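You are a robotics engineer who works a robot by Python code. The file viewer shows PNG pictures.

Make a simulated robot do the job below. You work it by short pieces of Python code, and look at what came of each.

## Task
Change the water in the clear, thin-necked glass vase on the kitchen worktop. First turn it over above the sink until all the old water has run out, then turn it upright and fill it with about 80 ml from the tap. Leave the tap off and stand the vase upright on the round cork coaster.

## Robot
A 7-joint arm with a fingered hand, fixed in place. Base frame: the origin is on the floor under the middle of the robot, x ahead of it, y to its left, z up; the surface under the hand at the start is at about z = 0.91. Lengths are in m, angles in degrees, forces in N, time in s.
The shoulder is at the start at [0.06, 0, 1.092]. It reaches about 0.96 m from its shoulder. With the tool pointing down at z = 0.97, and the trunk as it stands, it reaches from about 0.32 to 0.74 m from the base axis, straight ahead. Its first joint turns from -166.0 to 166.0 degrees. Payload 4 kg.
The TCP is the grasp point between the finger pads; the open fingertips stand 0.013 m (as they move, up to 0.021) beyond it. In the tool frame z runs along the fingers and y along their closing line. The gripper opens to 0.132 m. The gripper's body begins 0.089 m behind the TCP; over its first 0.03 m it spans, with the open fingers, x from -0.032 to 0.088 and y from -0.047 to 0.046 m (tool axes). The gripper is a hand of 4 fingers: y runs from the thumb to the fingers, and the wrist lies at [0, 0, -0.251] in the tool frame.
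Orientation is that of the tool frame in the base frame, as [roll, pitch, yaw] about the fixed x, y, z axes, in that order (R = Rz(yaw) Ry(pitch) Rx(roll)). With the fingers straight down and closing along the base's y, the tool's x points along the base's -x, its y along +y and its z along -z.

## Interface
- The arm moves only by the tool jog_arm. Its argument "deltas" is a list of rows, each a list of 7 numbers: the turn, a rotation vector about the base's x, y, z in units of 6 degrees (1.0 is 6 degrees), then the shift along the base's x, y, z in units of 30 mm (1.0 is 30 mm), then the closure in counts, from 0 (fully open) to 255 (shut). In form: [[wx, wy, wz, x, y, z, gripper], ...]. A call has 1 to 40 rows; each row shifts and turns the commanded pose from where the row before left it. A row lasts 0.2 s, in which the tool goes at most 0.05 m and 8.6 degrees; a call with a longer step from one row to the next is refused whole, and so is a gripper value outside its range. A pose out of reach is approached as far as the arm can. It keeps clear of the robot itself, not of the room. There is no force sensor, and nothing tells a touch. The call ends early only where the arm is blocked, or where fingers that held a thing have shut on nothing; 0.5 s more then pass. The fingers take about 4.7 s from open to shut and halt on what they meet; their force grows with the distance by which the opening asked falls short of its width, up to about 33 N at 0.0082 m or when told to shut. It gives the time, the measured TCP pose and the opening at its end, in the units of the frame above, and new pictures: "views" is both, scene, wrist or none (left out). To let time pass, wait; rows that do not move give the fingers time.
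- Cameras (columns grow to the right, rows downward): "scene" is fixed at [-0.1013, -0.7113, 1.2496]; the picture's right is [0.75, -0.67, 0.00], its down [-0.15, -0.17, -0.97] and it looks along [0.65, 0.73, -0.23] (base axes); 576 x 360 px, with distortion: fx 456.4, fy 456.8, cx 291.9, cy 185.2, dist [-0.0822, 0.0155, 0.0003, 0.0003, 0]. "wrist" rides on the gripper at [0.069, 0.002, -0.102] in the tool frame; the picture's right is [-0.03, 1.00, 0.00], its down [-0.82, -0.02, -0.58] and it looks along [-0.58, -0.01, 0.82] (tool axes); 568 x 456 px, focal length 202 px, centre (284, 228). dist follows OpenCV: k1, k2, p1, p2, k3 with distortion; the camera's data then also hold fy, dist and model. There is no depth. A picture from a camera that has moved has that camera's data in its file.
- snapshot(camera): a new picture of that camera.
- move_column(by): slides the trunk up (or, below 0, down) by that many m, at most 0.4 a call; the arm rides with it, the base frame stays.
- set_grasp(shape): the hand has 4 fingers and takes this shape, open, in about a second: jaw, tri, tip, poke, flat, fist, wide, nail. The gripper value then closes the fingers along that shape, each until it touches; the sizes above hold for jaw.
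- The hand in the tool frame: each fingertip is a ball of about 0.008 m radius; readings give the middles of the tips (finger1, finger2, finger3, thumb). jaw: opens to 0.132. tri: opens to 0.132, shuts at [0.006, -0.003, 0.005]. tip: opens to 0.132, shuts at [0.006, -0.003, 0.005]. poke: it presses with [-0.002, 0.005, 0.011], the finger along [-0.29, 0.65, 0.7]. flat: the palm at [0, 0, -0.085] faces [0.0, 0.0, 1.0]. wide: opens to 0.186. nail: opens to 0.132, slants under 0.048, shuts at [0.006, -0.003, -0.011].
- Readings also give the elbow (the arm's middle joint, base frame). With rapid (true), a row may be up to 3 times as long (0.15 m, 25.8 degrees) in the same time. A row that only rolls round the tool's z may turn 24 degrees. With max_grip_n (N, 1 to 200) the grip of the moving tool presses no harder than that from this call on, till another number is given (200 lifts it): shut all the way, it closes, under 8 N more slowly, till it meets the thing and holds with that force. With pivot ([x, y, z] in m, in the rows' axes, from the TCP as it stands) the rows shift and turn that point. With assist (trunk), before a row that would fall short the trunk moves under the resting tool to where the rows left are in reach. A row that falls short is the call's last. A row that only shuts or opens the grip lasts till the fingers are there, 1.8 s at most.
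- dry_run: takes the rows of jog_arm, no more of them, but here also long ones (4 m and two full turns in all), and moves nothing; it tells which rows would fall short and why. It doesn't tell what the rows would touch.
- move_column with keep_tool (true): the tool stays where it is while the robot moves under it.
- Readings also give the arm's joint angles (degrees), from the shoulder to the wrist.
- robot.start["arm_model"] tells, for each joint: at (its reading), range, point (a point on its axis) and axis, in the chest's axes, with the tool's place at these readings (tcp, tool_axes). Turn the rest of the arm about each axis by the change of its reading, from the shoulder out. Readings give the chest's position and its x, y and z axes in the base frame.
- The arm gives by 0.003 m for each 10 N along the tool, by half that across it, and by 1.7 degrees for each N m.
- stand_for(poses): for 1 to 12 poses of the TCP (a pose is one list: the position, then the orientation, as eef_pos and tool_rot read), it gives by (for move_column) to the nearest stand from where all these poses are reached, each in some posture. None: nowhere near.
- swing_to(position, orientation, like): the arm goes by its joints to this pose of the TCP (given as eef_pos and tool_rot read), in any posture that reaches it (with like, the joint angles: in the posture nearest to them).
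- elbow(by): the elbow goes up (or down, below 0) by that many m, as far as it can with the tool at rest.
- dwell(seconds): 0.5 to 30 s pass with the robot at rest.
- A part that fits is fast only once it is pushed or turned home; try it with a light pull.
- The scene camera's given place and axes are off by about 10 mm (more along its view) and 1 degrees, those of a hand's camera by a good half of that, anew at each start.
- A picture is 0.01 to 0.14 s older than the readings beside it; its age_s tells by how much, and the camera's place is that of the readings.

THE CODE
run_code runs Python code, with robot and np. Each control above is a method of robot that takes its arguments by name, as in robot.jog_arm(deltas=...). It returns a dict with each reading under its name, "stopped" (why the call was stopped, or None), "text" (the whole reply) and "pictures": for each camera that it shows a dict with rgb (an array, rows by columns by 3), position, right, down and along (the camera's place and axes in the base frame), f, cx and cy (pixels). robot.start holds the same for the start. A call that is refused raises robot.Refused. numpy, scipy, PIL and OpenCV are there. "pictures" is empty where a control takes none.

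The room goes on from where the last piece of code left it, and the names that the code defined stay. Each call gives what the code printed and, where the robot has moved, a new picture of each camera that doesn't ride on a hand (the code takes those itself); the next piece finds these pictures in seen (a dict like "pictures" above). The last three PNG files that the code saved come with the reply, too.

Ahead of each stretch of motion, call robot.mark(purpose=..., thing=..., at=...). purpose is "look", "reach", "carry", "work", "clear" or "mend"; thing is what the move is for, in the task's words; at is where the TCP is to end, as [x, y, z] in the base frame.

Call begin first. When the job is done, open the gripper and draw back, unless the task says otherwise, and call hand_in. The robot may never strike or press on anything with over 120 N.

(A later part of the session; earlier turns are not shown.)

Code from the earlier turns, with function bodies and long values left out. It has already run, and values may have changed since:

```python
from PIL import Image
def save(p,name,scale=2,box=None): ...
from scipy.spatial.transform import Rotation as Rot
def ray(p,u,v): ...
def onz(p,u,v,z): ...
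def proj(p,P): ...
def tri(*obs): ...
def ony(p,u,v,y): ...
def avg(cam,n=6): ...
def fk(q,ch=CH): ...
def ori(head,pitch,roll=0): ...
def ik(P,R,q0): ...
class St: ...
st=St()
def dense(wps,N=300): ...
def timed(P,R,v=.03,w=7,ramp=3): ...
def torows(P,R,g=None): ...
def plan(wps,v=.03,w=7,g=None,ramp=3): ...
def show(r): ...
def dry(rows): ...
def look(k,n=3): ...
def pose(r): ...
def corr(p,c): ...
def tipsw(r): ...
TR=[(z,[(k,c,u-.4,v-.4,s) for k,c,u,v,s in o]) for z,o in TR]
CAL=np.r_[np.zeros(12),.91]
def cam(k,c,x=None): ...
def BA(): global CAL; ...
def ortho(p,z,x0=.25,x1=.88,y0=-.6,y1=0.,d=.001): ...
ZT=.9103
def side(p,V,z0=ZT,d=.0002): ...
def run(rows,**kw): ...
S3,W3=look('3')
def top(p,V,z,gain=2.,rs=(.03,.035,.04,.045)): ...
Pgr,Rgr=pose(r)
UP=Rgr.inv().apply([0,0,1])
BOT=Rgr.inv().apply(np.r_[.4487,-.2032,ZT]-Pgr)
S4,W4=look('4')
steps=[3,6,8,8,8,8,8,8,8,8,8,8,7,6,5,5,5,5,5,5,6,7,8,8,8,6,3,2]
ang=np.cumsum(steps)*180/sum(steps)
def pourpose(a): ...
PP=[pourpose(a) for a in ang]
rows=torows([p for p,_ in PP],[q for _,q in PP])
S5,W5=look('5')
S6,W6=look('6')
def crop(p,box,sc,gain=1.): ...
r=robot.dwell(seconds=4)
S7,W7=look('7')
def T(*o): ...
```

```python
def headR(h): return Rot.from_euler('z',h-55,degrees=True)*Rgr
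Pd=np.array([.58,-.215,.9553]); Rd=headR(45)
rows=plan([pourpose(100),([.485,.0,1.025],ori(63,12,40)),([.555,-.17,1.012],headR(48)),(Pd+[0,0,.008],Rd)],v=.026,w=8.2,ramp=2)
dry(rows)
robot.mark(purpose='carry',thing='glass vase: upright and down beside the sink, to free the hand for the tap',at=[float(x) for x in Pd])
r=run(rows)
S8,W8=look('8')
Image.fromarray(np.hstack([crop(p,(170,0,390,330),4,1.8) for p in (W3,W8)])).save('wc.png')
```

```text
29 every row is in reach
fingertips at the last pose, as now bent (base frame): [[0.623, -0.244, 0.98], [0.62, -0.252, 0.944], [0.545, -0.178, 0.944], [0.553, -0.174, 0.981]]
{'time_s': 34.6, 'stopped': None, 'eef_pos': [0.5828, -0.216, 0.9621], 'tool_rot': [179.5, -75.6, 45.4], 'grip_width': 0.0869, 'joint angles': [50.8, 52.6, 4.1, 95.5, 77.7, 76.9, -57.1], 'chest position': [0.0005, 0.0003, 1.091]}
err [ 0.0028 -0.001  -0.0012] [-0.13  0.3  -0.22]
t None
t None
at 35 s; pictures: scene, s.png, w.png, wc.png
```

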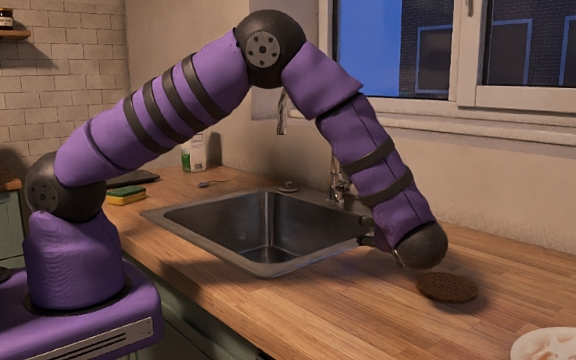

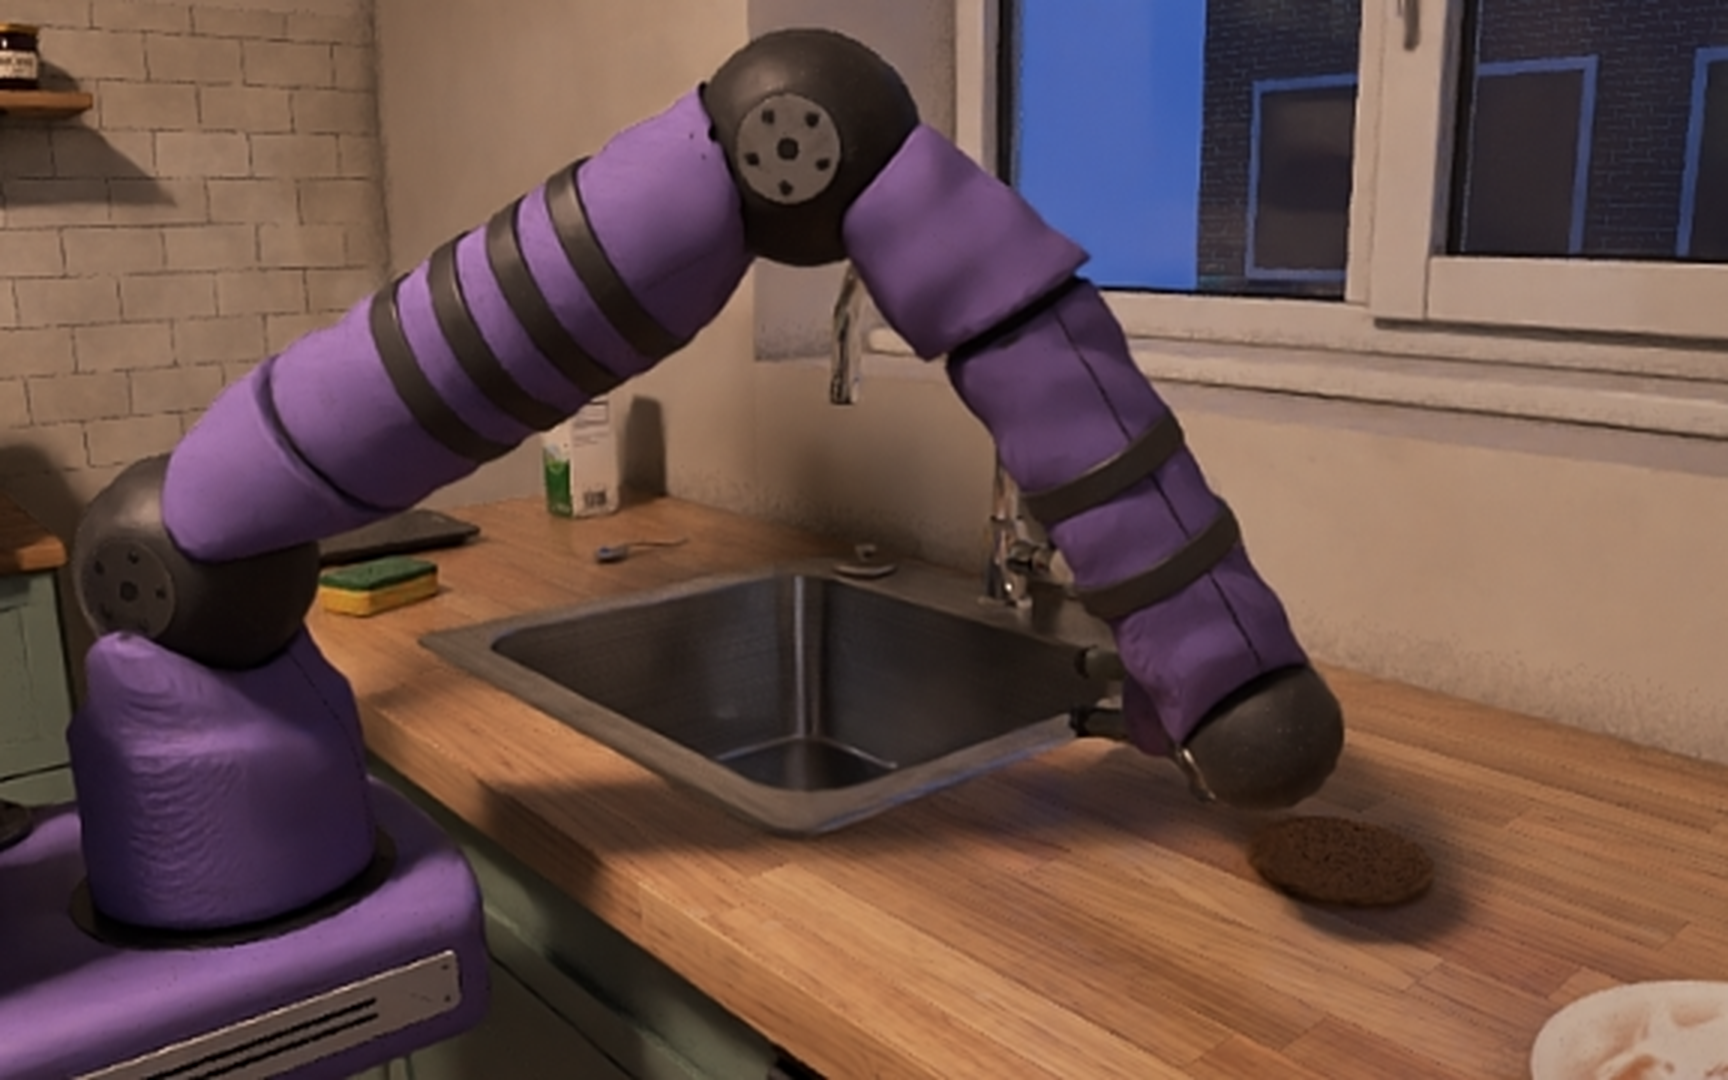

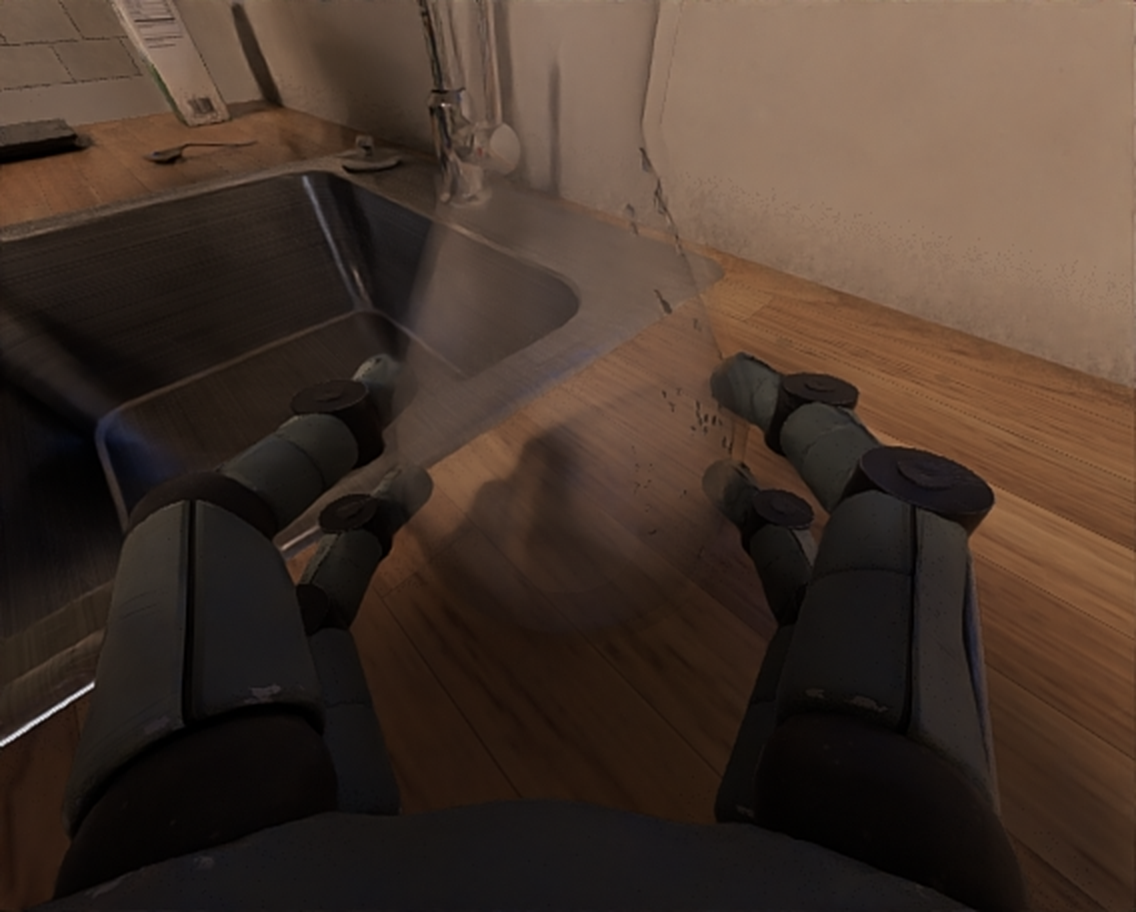

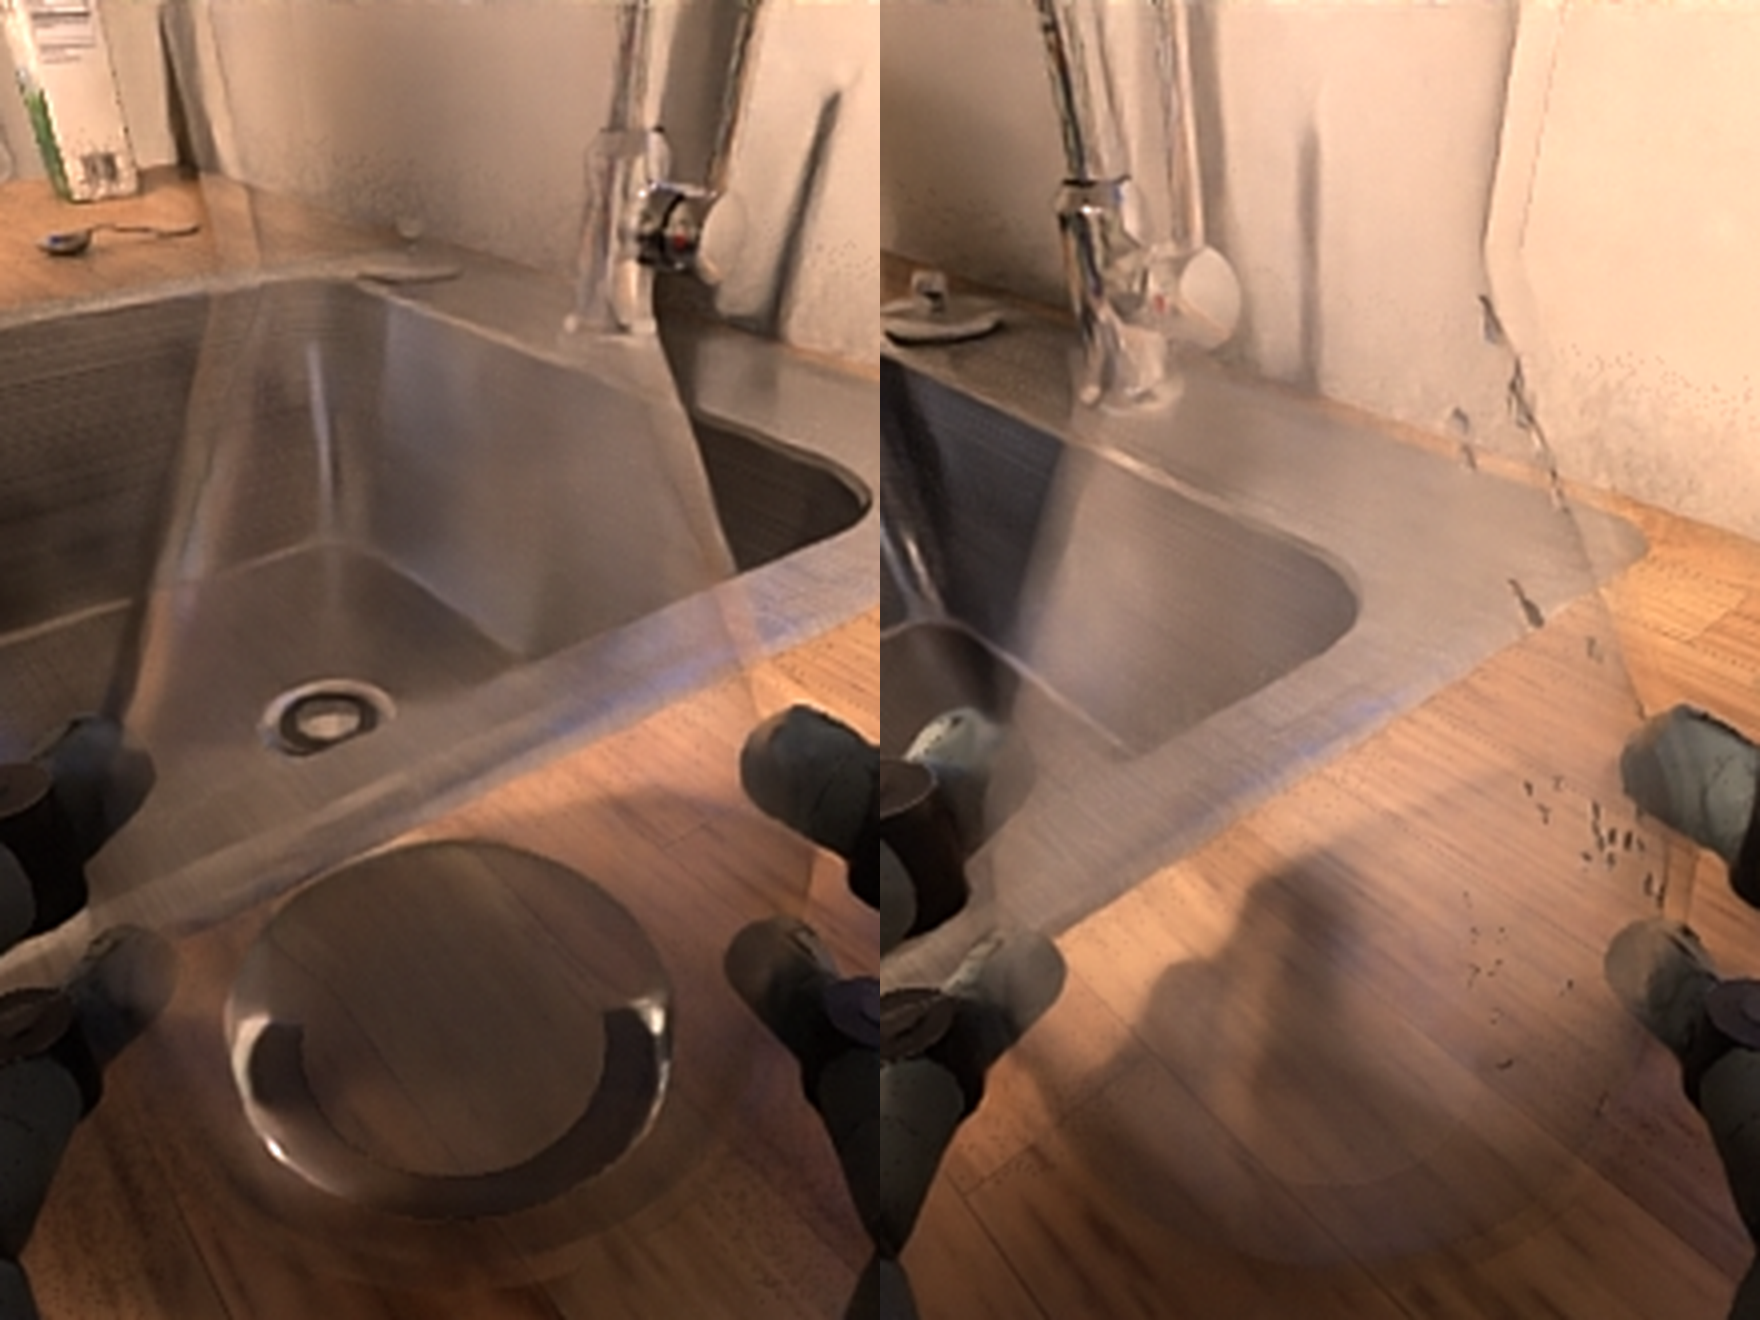

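```python
r=run(plan([(st.P-[0,0,.0066],st.R)],v=.003,ramp=1))
Pd_m,Rd_m=pose(r); Pd_c,Rd_c=st.P.copy(),st.R
V2=(Pd_m+Rd_m.apply(BOT))[:2]; print('vase at',V2)
robot.mark(purpose='clear',thing='glass vase',at=[float(x) for x in st.P])
r=run([[0,0,0,0,0,0,0]])
S9,W9=look('9',1)
hp=np.array([0,.02,.036,.07,.122,.182]);rp=np.array([.03,.043,.048,.043,.016,.019])
def vase_d(X,Vc,z0=ZT):
    hs=np.linspace(0,.182,60);rs=np.interp(hs,hp,rp)
    rr=np.linalg.norm(X[:,:2]-Vc,axis=1)
    return np.sqrt(np.maximum(rr[:,None]-rs,0)**2+(X[:,2:3]-z0-hs)**2).min(1)
def hand(g):
    y=.074-.066*g/255; S=[]
    for sx in (-.018,.018):
        for sy in (-1,1): S+=[[sx,sy*y,.005,.008],[sx,sy*min(y+.012,.076),-.018,.012],[sx,sy*.066,-.048,.013],[sx,sy*.048,-.07,.011]]
    S+=[[0,0,-.12,.047],[0,0,-.17,.04],[0,0,-.21,.045],[0,0,-.251,.058],[.069,0,-.105,.022]]
    return np.array(S)
def clear(P,R,G,Vc):
    return np.array([(vase_d(q.apply(hand(g)[:,:3])+p,Vc)-hand(g)[:,3]).min() for p,q,g in zip(P,R,G)]).round(3)
Rl=ori(28,14); ROD=np.array([.7796,.0587,1.05]); Pl=ROD-Rl.apply([-.018,0,-.002]); prel=Pl-Rl.apply([0,0,.055])
wps=[([.565,-.228,1.06],ori(44,14)),([.585,-.185,1.15],ori(40,14)),([.65,-.06,1.135],ori(32,14)),(prel,Rl)]
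P,R=timed(*dense(wps),.026,6); n=len(P)
G=np.clip((np.arange(n)-5)*12,0,185)
print(clear(P,R,G,V2)); rows=torows(P,R,G); dry(rows); print(Pl,prel)
```

```text
{'time_s': 35.5, 'stopped': None, 'eef_pos': [0.5808, -0.2149, 0.958], 'tool_rot': [179.4, -75.6, 45.6], 'grip_width': 0.0869, 'joint angles': [50.9, 53.0, 4.1, 95.8, 77.7, 76.7, -57.7], 'chest position': [0.0005, 0.0004, 1.0909]}
err [0.0008 0.0001 0.0013] [-0.15  0.28 -0.11]
vase at [ 0.5834 -0.2154]
{'time_s': 37.1, 'stopped': None, 'eef_pos': [0.5809, -0.215, 0.9577], 'tool_rot': [179.5, -75.6, 45.5], 'grip_width': 0.1317, 'joint angles': [50.9, 53.1, 4.1, 95.7, 77.7, 76.7, -57.7], 'chest position': [0.0004, 0.0004, 1.091]}
err [0.0009 0.     0.001 ] [-0.13  0.3  -0.12]
t None
t None
[0.016 0.018 0.022 0.031 0.042 0.044 0.04  0.032 0.036 0.039 0.037 0.035 0.038 0.047 0.059 0.069 0.081 0.083 0.08  0.08  0.081 0.082]
22 every row is in reach
fingertips at the last pose, as now bent (base frame): [[0.782, -0.024, 1.096], [0.774, -0.029, 1.062], [0.704, 0.103, 1.061], [0.713, 0.106, 1.097]]
[0.7852 0.0617 1.067 ] [0.738  0.0366 1.0803]
at 37 s; pictures: scene, s.png, w.png
```

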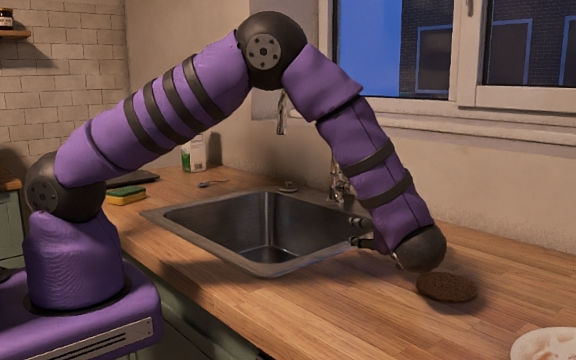

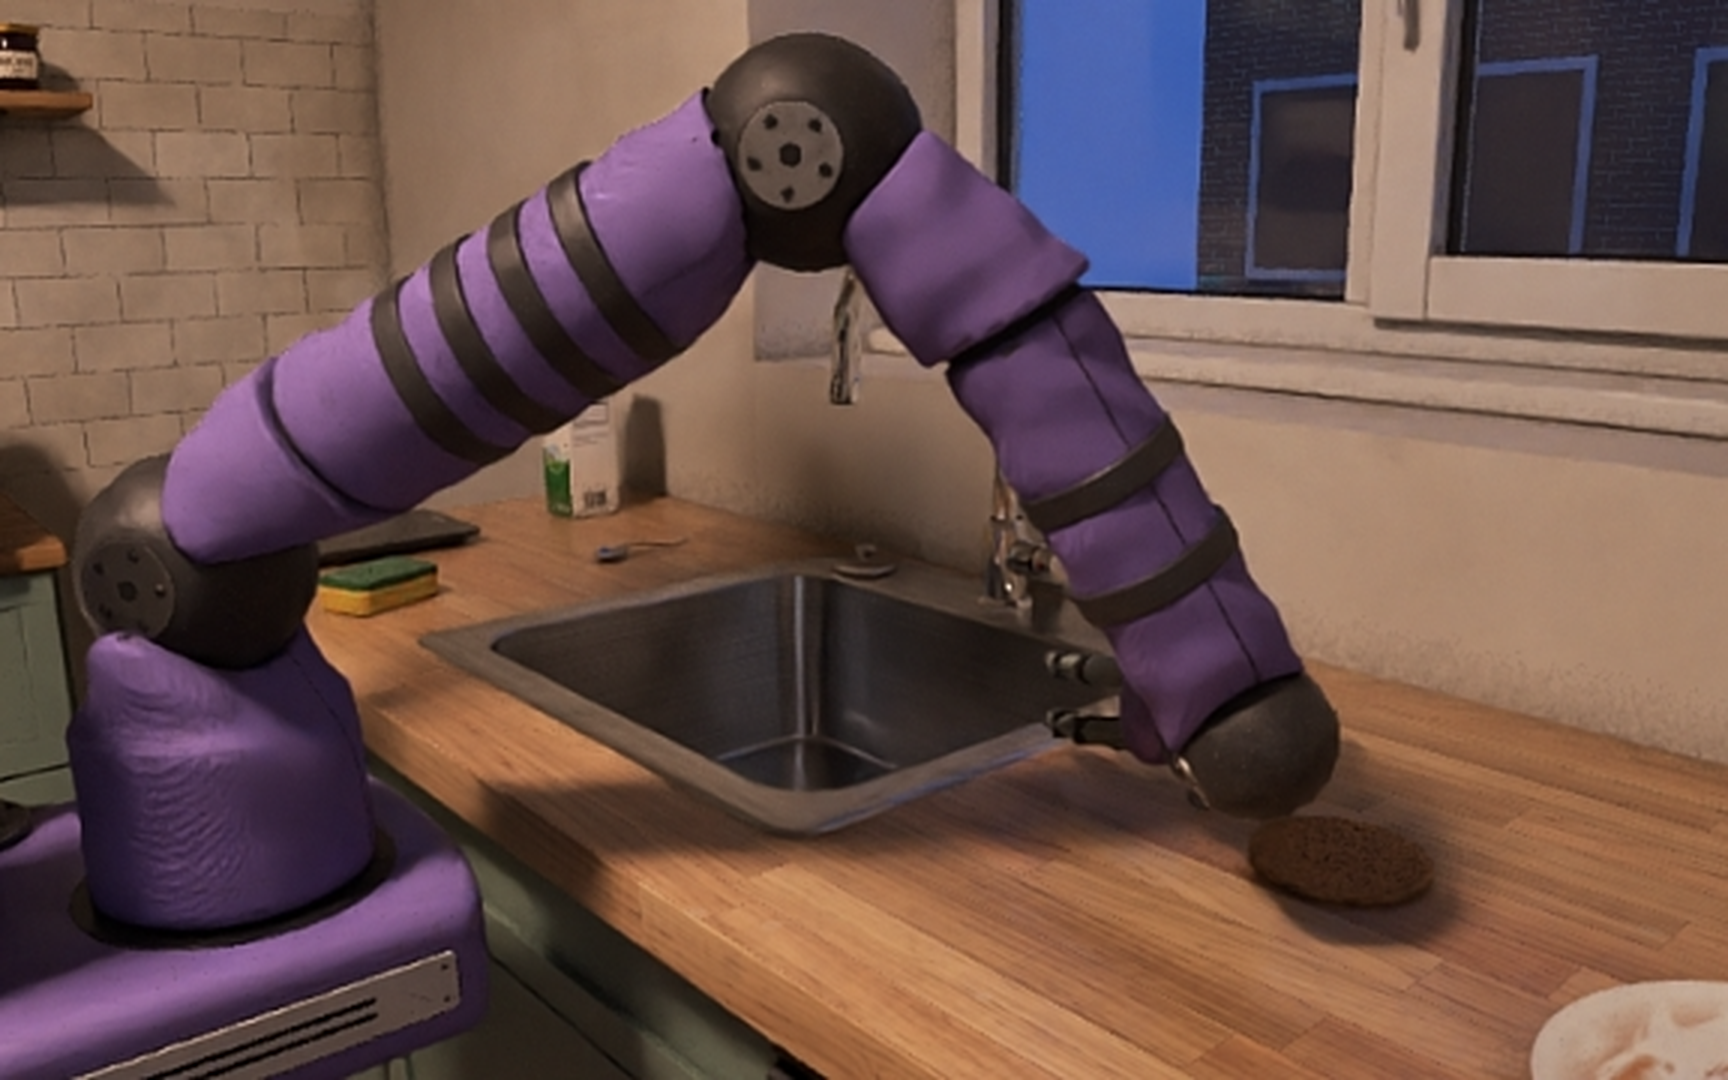

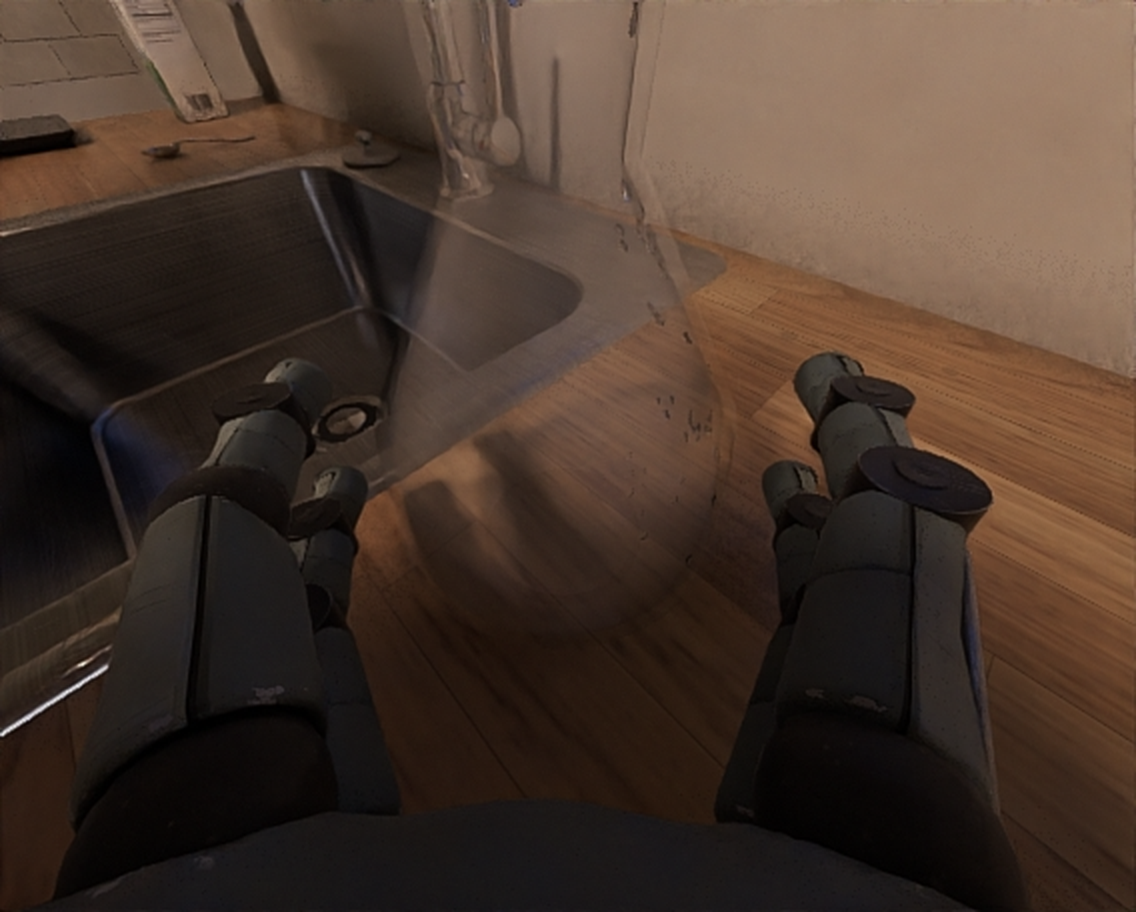

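```python
W9b=avg('wrist',1)
Image.fromarray(np.hstack([crop(p,(170,0,390,330),3,1.8) for p in (W8,W9,W9b)])).save('wc.png')
G=np.clip((np.arange(n)-6)*13,0,185); rows=torows(P,R,G)
robot.mark(purpose='reach',thing='tap lever',at=[float(x) for x in Pl])
r=run(rows); print(r['fingertips'])
S10,W10=look('10')
```

```text
t None
{'time_s': 42.0, 'stopped': None, 'eef_pos': [0.7388, 0.037, 1.0816], 'tool_rot': [-179.6, -75.7, 27.9], 'grip_width': 0.0364, 'joint angles': [21.3, 34.4, 15.5, 108.0, 126.7, 41.9, -65.2], 'chest position': [0.0002, 0.0004, 1.091]}
err [0.0008 0.0004 0.0013] [-0.05  0.31  0.29]
[[0.0176, 0.0245, 0.0045], [-0.0183, 0.0252, 0.0052], [-0.0177, -0.0257, 0.0047], [0.0183, -0.0253, 0.0046]]
t None
t None
at 42 s; pictures: scene, wc.png, s.png, w.png
```

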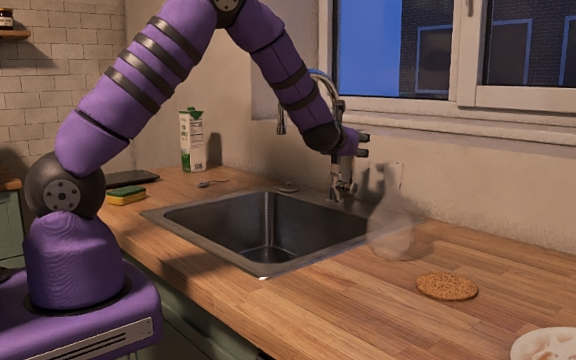

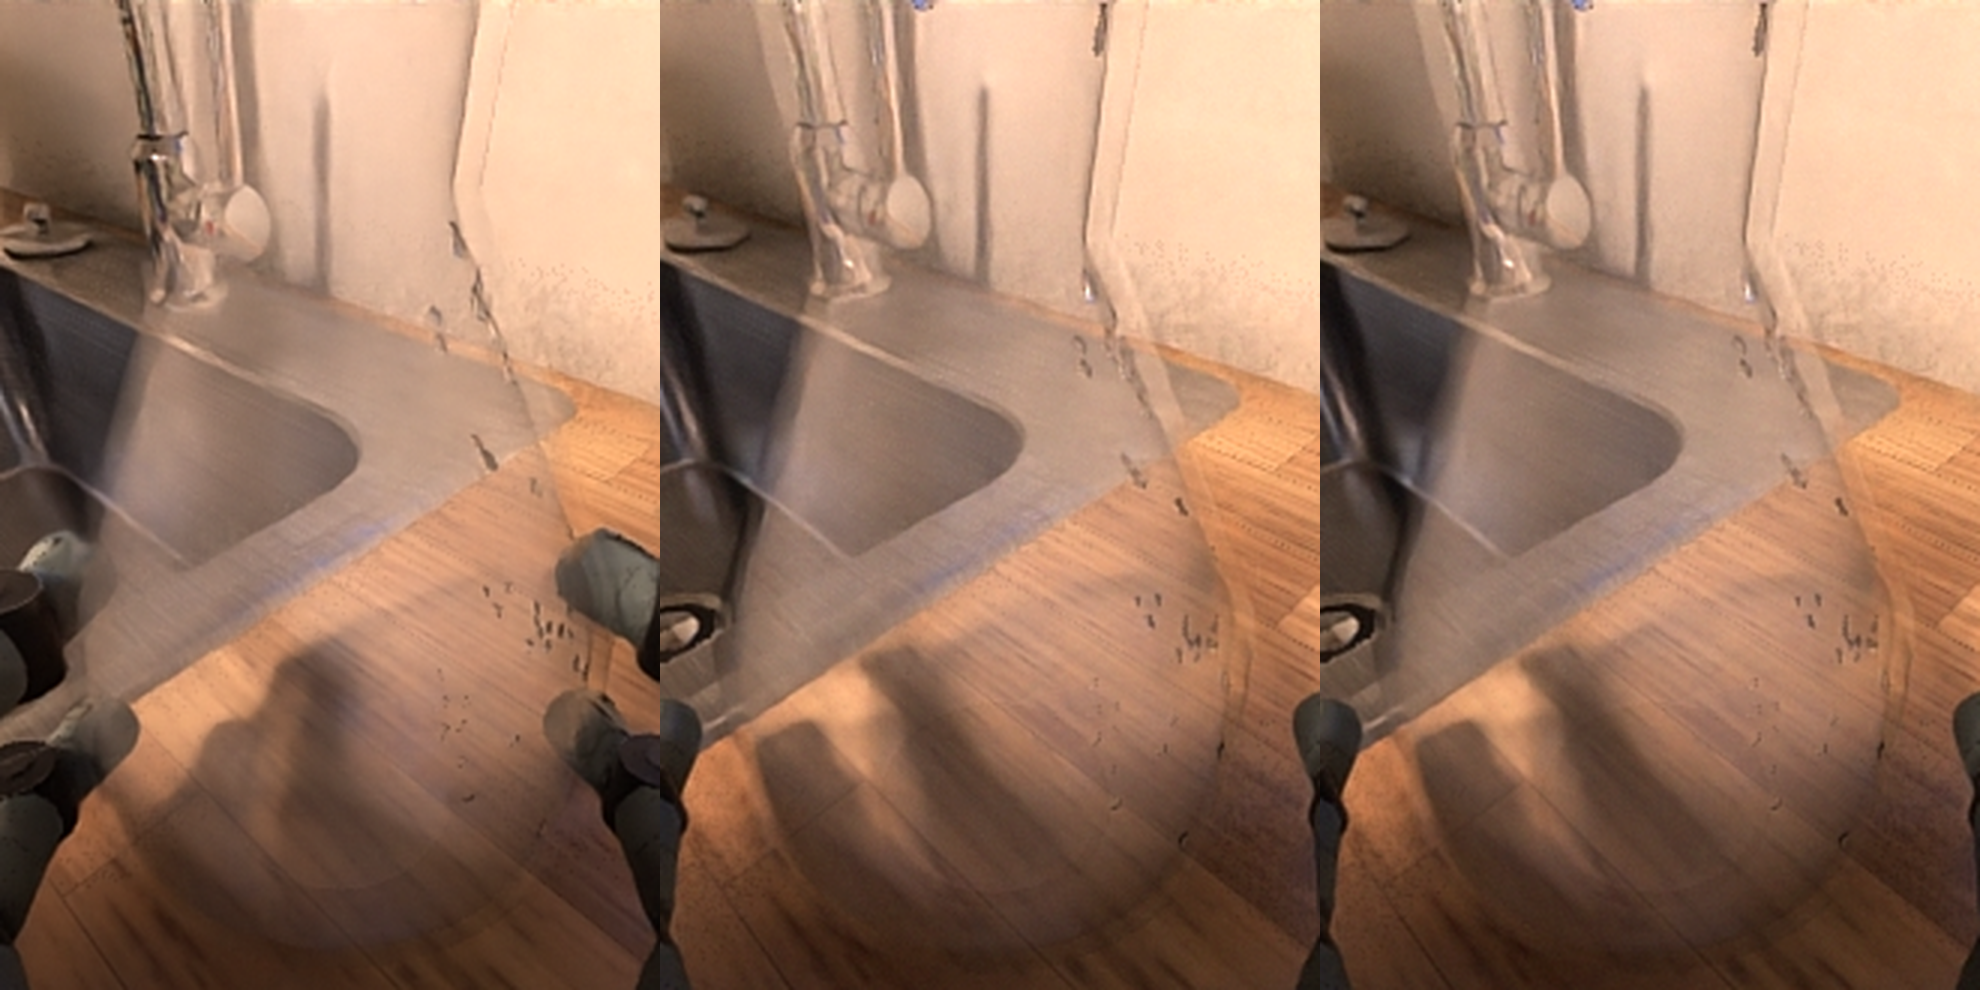

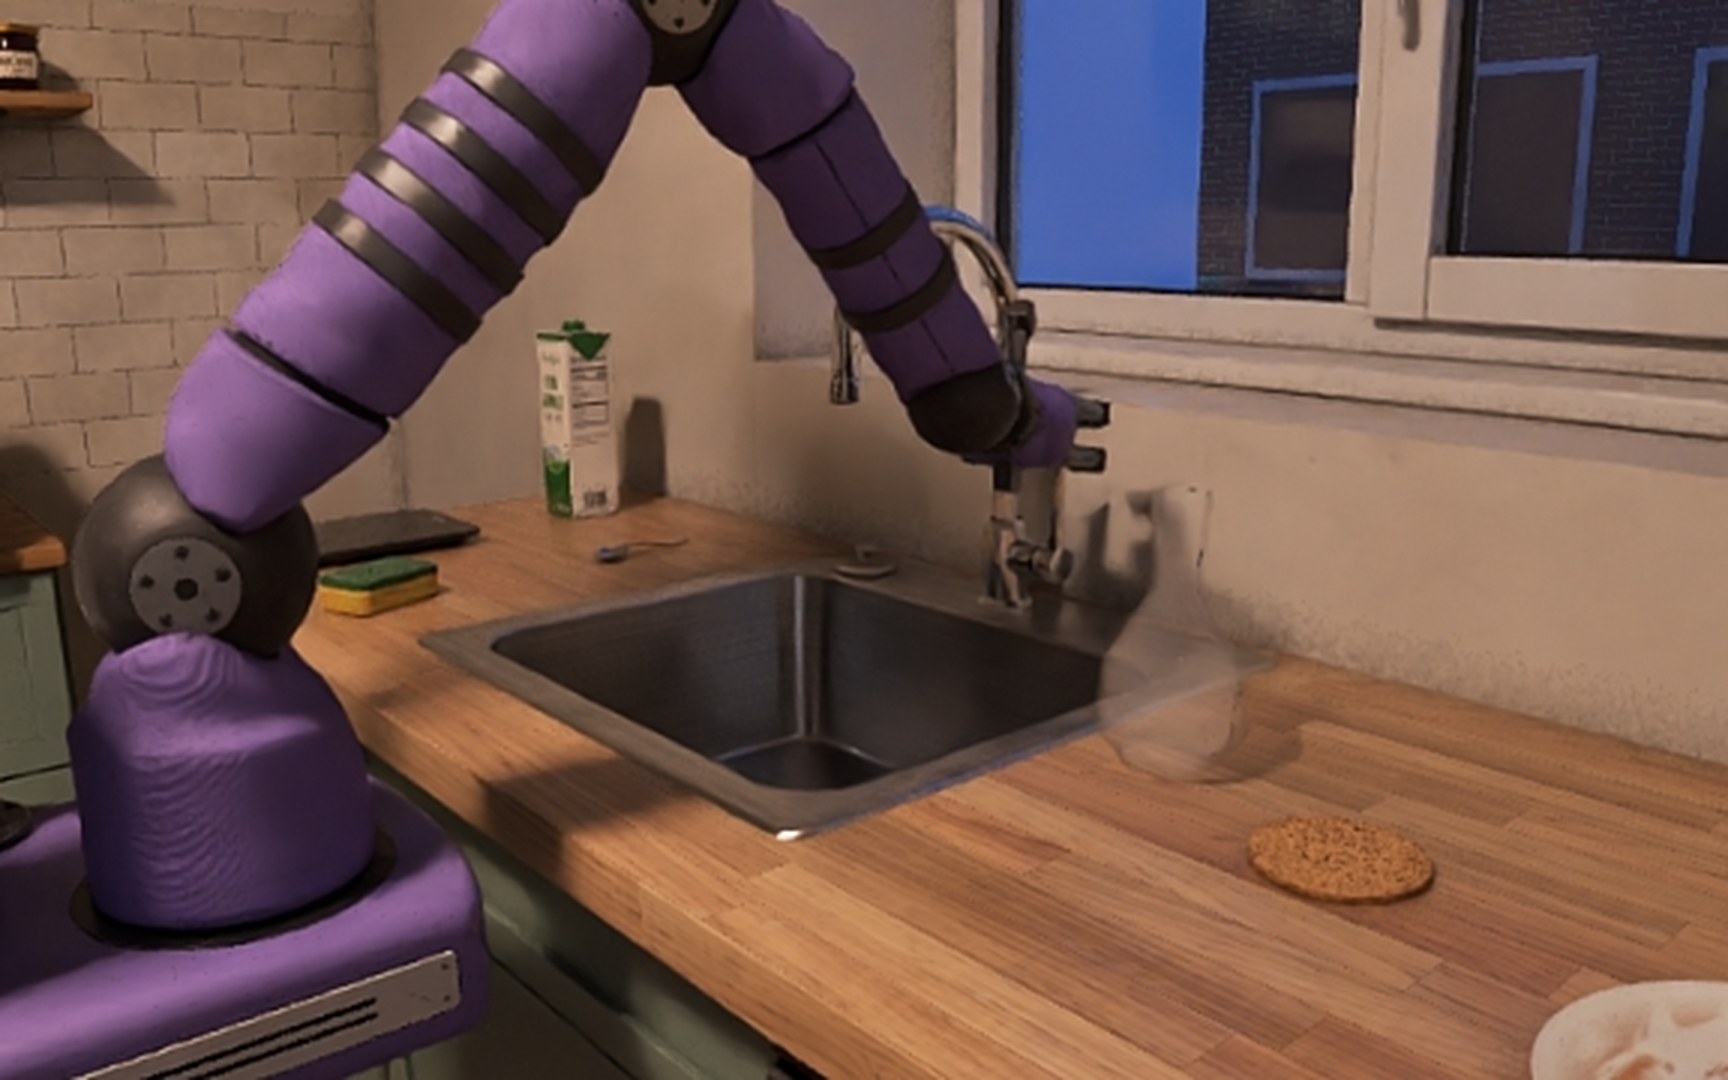

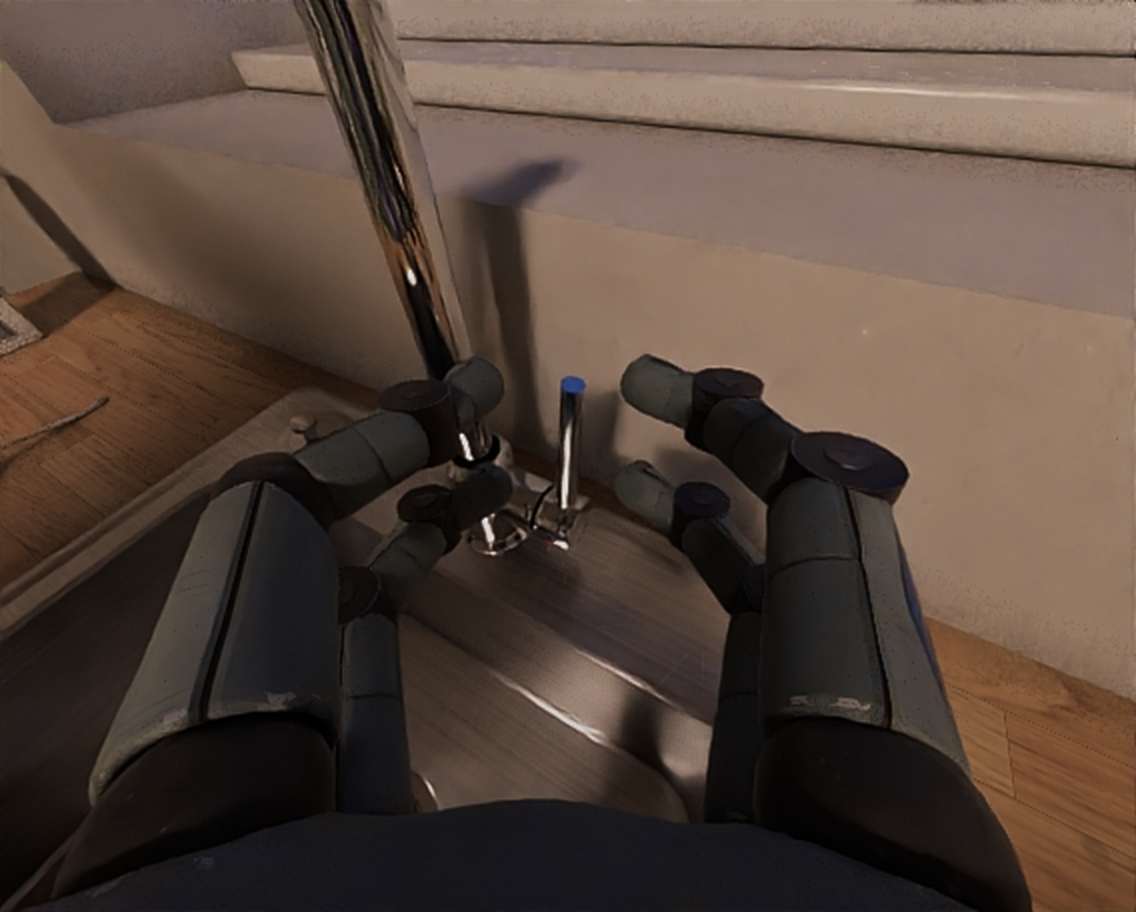

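```python
print('lever tip',T(('6','w',100/4,845/4),('0','s',320+487/14,135+198/14),('10','w',573/2,384/2)))
print('lever tip',T(('6','w',100/4,845/4),('10','w',573/2,384/2)), onz(cam('10','w'),573/2-.4,384/2-.4,1.0655))
print('red',T(('4','w',430+660/7,30+1118/7),('8','w',170+(1160-880)/4,302/4),('10','w',551/2,542/2)))
print('hub end',T(('8','w',170+(1210-880)/4,297/4),('1','w',190+720/5,333/5),('7','s',315+547/14,135+733/14)))
print('rod foot',T(('4','w',430+835/7,30+1030/7),('8','w',170+(1188-880)/4,250/4),('10','w',567/2,503/2)))
print('seam top',T(('4','w',430+715/7,30+980/7),('10','w',547/2,492/2),('7','s',315+430/14,135+660/14)))
Image.fromarray(crop(W10,(220,170,330,290),9,1.4)).save('wc.png')
Image.fromarray(side(cam('10','s'),V2)).save('p.png')
```

```text
lever tip (array([0.7838, 0.0581, 1.0663]), [0.0002, 0.0025, 0.0024])
lever tip (array([0.7858, 0.0576, 1.0669]), [0.0008, 0.0008]) [0.7873 0.0576 1.0655]
red (array([0.7644, 0.0629, 0.9643]), [0.0014, 0.0009, 0.0013])
hub end (array([0.7946, 0.0705, 0.9592]), [0.0006, 0.0015, 0.0009])
rod foot (array([0.7823, 0.0614, 0.9789]), [0.0007, 0.0021, 0.0016])
seam top (array([0.782 , 0.079 , 0.9764]), [0.0027, 0.0053, 0.0077])
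at 42 s; pictures: wc.png, p.png
```

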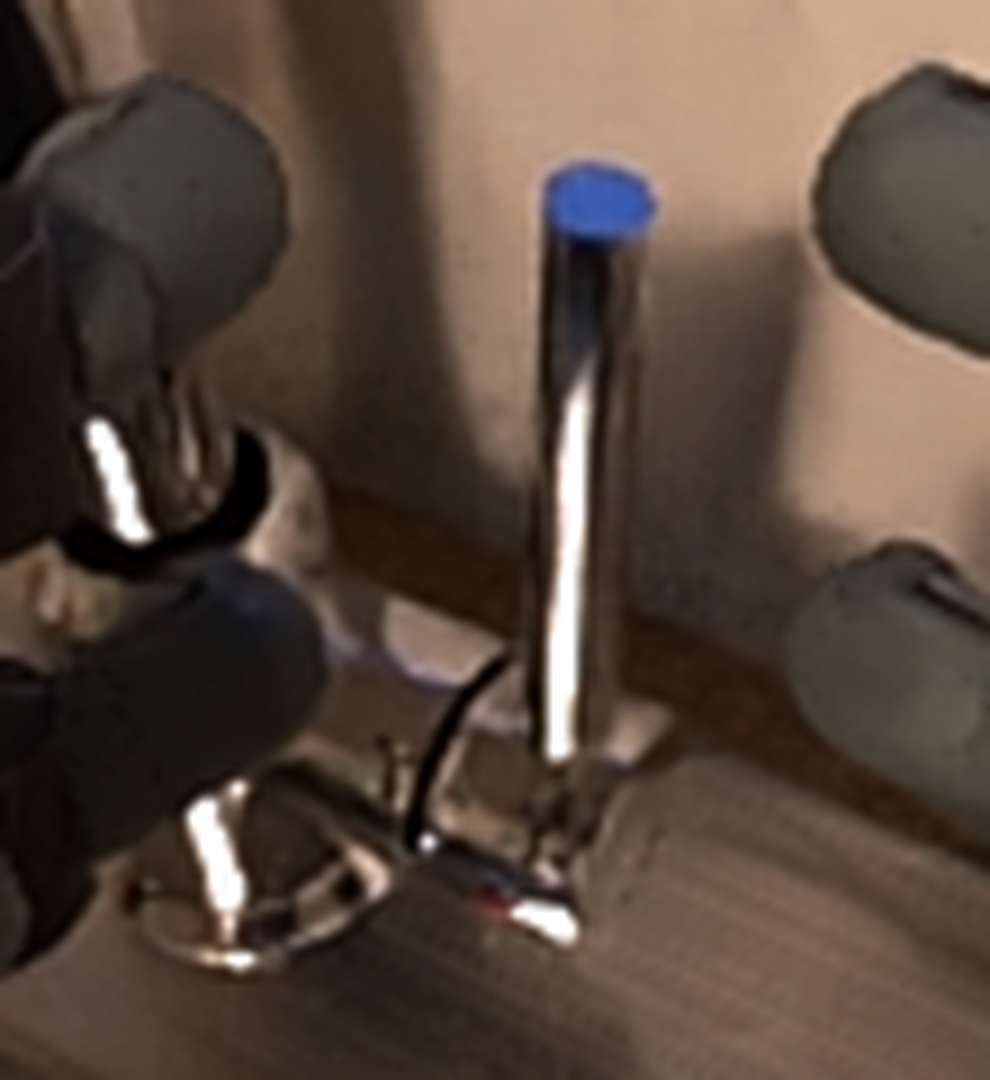

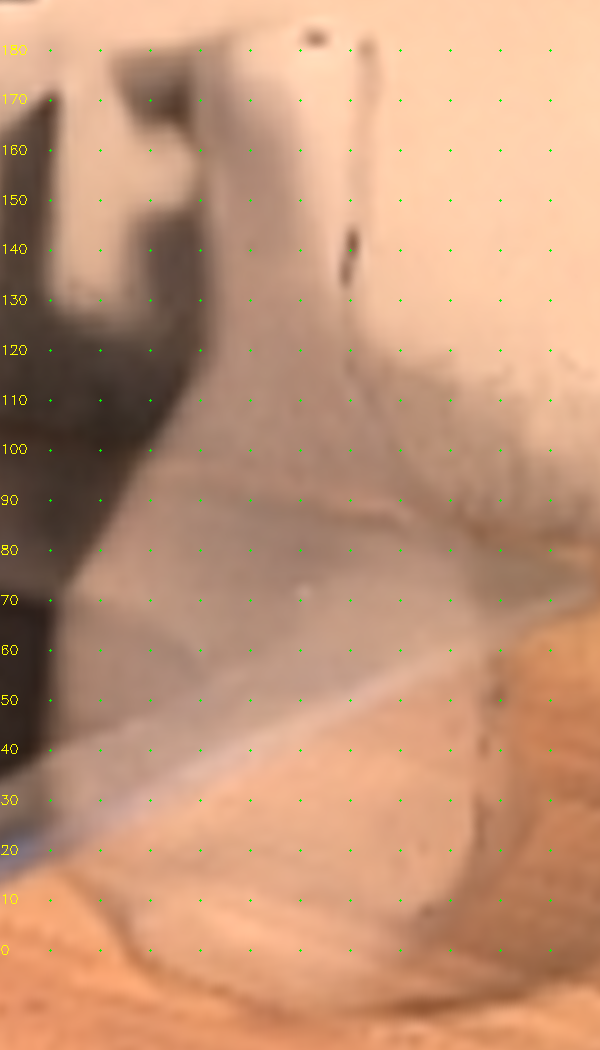

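```python
def mk(z,*o): return (z,[(k,c,u-.4,v-.4,s) for k,c,u,v,s in o])
TR0=list(TR)
TR=[TR0[i] for i in (0,2,3,4,6)]+[
 mk(None,('6','w',100/4,845/4,.7),('0','s',320+487/14,135+198/14,.5),('10','w',220+599/9,170+201/9,.7)),
 mk(None,('4','w',430+660/7,30+1118/7,.7),('8','w',240,302/4,.5),('10','w',220+495/9,170+903/9,.7),('7','s',315+438/14,135+745/14,.5),('3','w',170+680/4,243/4,.5)),
 mk(None,('8','w',170+330/4,297/4,.7),('1','w',190+720/5,333/5,.7),('7','s',315+547/14,135+733/14,.5)),
 mk(None,('0','s',595/3,498/3,.7),('1','w',190+76/5,250/5,.6),('3','w',170+96/4,165/4,.6),('4','w',549/2,157/2,1),('6','w',170+503/4,295/4,1),('8','w',200/2,106/2,.7)),
 mk(None,('0','s',686/3,540/3,.7),('1','w',190+186/5,317/5,.7),('3','w',170+200/4,229/4,.7),('8','w',256/2,142/2,.7)),
 mk(.002,('0','s',1276/3,661/3,1),('0','w',344,280,1),('1','w',190+1098/5,553/5,1),('9','w',170+(1238-660)/3,397/3,1.5),('3','w',905/2,235/2,1.5))]
s=BA()
for z,o in TR: print(tri(*[(cam(k,c),u,v) for k,c,u,v,s in o]))
for y in (.11,.12,.13):
    o=ony(cam('0','s'),250+157/5-.4,50+421/5-.4,y); print(o,(proj(cam('6','w'),[o])+.4)*4)
O=[ortho(cam(*a),CAL[12],.25,.88,-.45,.15) for a in (('0','s'),('0','w'),('1','w'),('3','w'),('9','w'),('10','w'))]
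Image.fromarray(np.clip(np.vstack([np.hstack(O[:3]),np.hstack(O[3:])])*1.6,0,255).astype(np.uint8)).save('o.png')
```

```text
[-0.132  -0.2503  0.2533] [-0.0083  0.0009 -0.0146] [-0.2408 -0.1188 -0.2911] [ 0.003  -0.0022  0.001 ] 0.9105930061146631 rms 0.7008560340619857 109
(array([ 0.5283, -0.3698,  0.9147]), [0.0013, 0.0013])
(array([ 0.4466, -0.2038,  0.9284]), [0.0003, 0.0007, 0.0009])
(array([ 0.446 , -0.2044,  1.0928]), [0.0003, 0.0003])
(array([ 0.3242, -0.1356,  0.9113]), [0.001, 0.0008, 0.0005])
(array([0.3231, 0.3743, 0.9148]), [0.0, 0.0])
(array([0.7865, 0.0586, 1.0656]), [0.0005, 0.0005, 0.0009])
(array([0.7649, 0.0639, 0.9632]), [0.0011, 0.0007, 0.0005, 0.002, 0.0013])
(array([0.7904, 0.0633, 0.9612]), [0.0006, 0.0018, 0.0013])
(array([0.71  , 0.7415, 0.9329]), [0.0009, 0.0046, 0.0017, 0.003, 0.0016, 0.0008])
(array([0.723 , 0.5625, 0.909 ]), [0.0001, 0.0032, 0.0033, 0.0002])
(array([ 0.8232, -0.1411,  0.9111]), [0.0011, 0.0006, 0.002, 0.0009, 0.0007])
[0.5791 0.11   1.1179] [[ 861.7077 1048.8823]]
[0.5876 0.12   1.1163] [[ 858.6742 1014.6627]]
[0.596  0.13   1.1147] [[855.8668 982.9946]]
at 42 s; pictures: o.png
```

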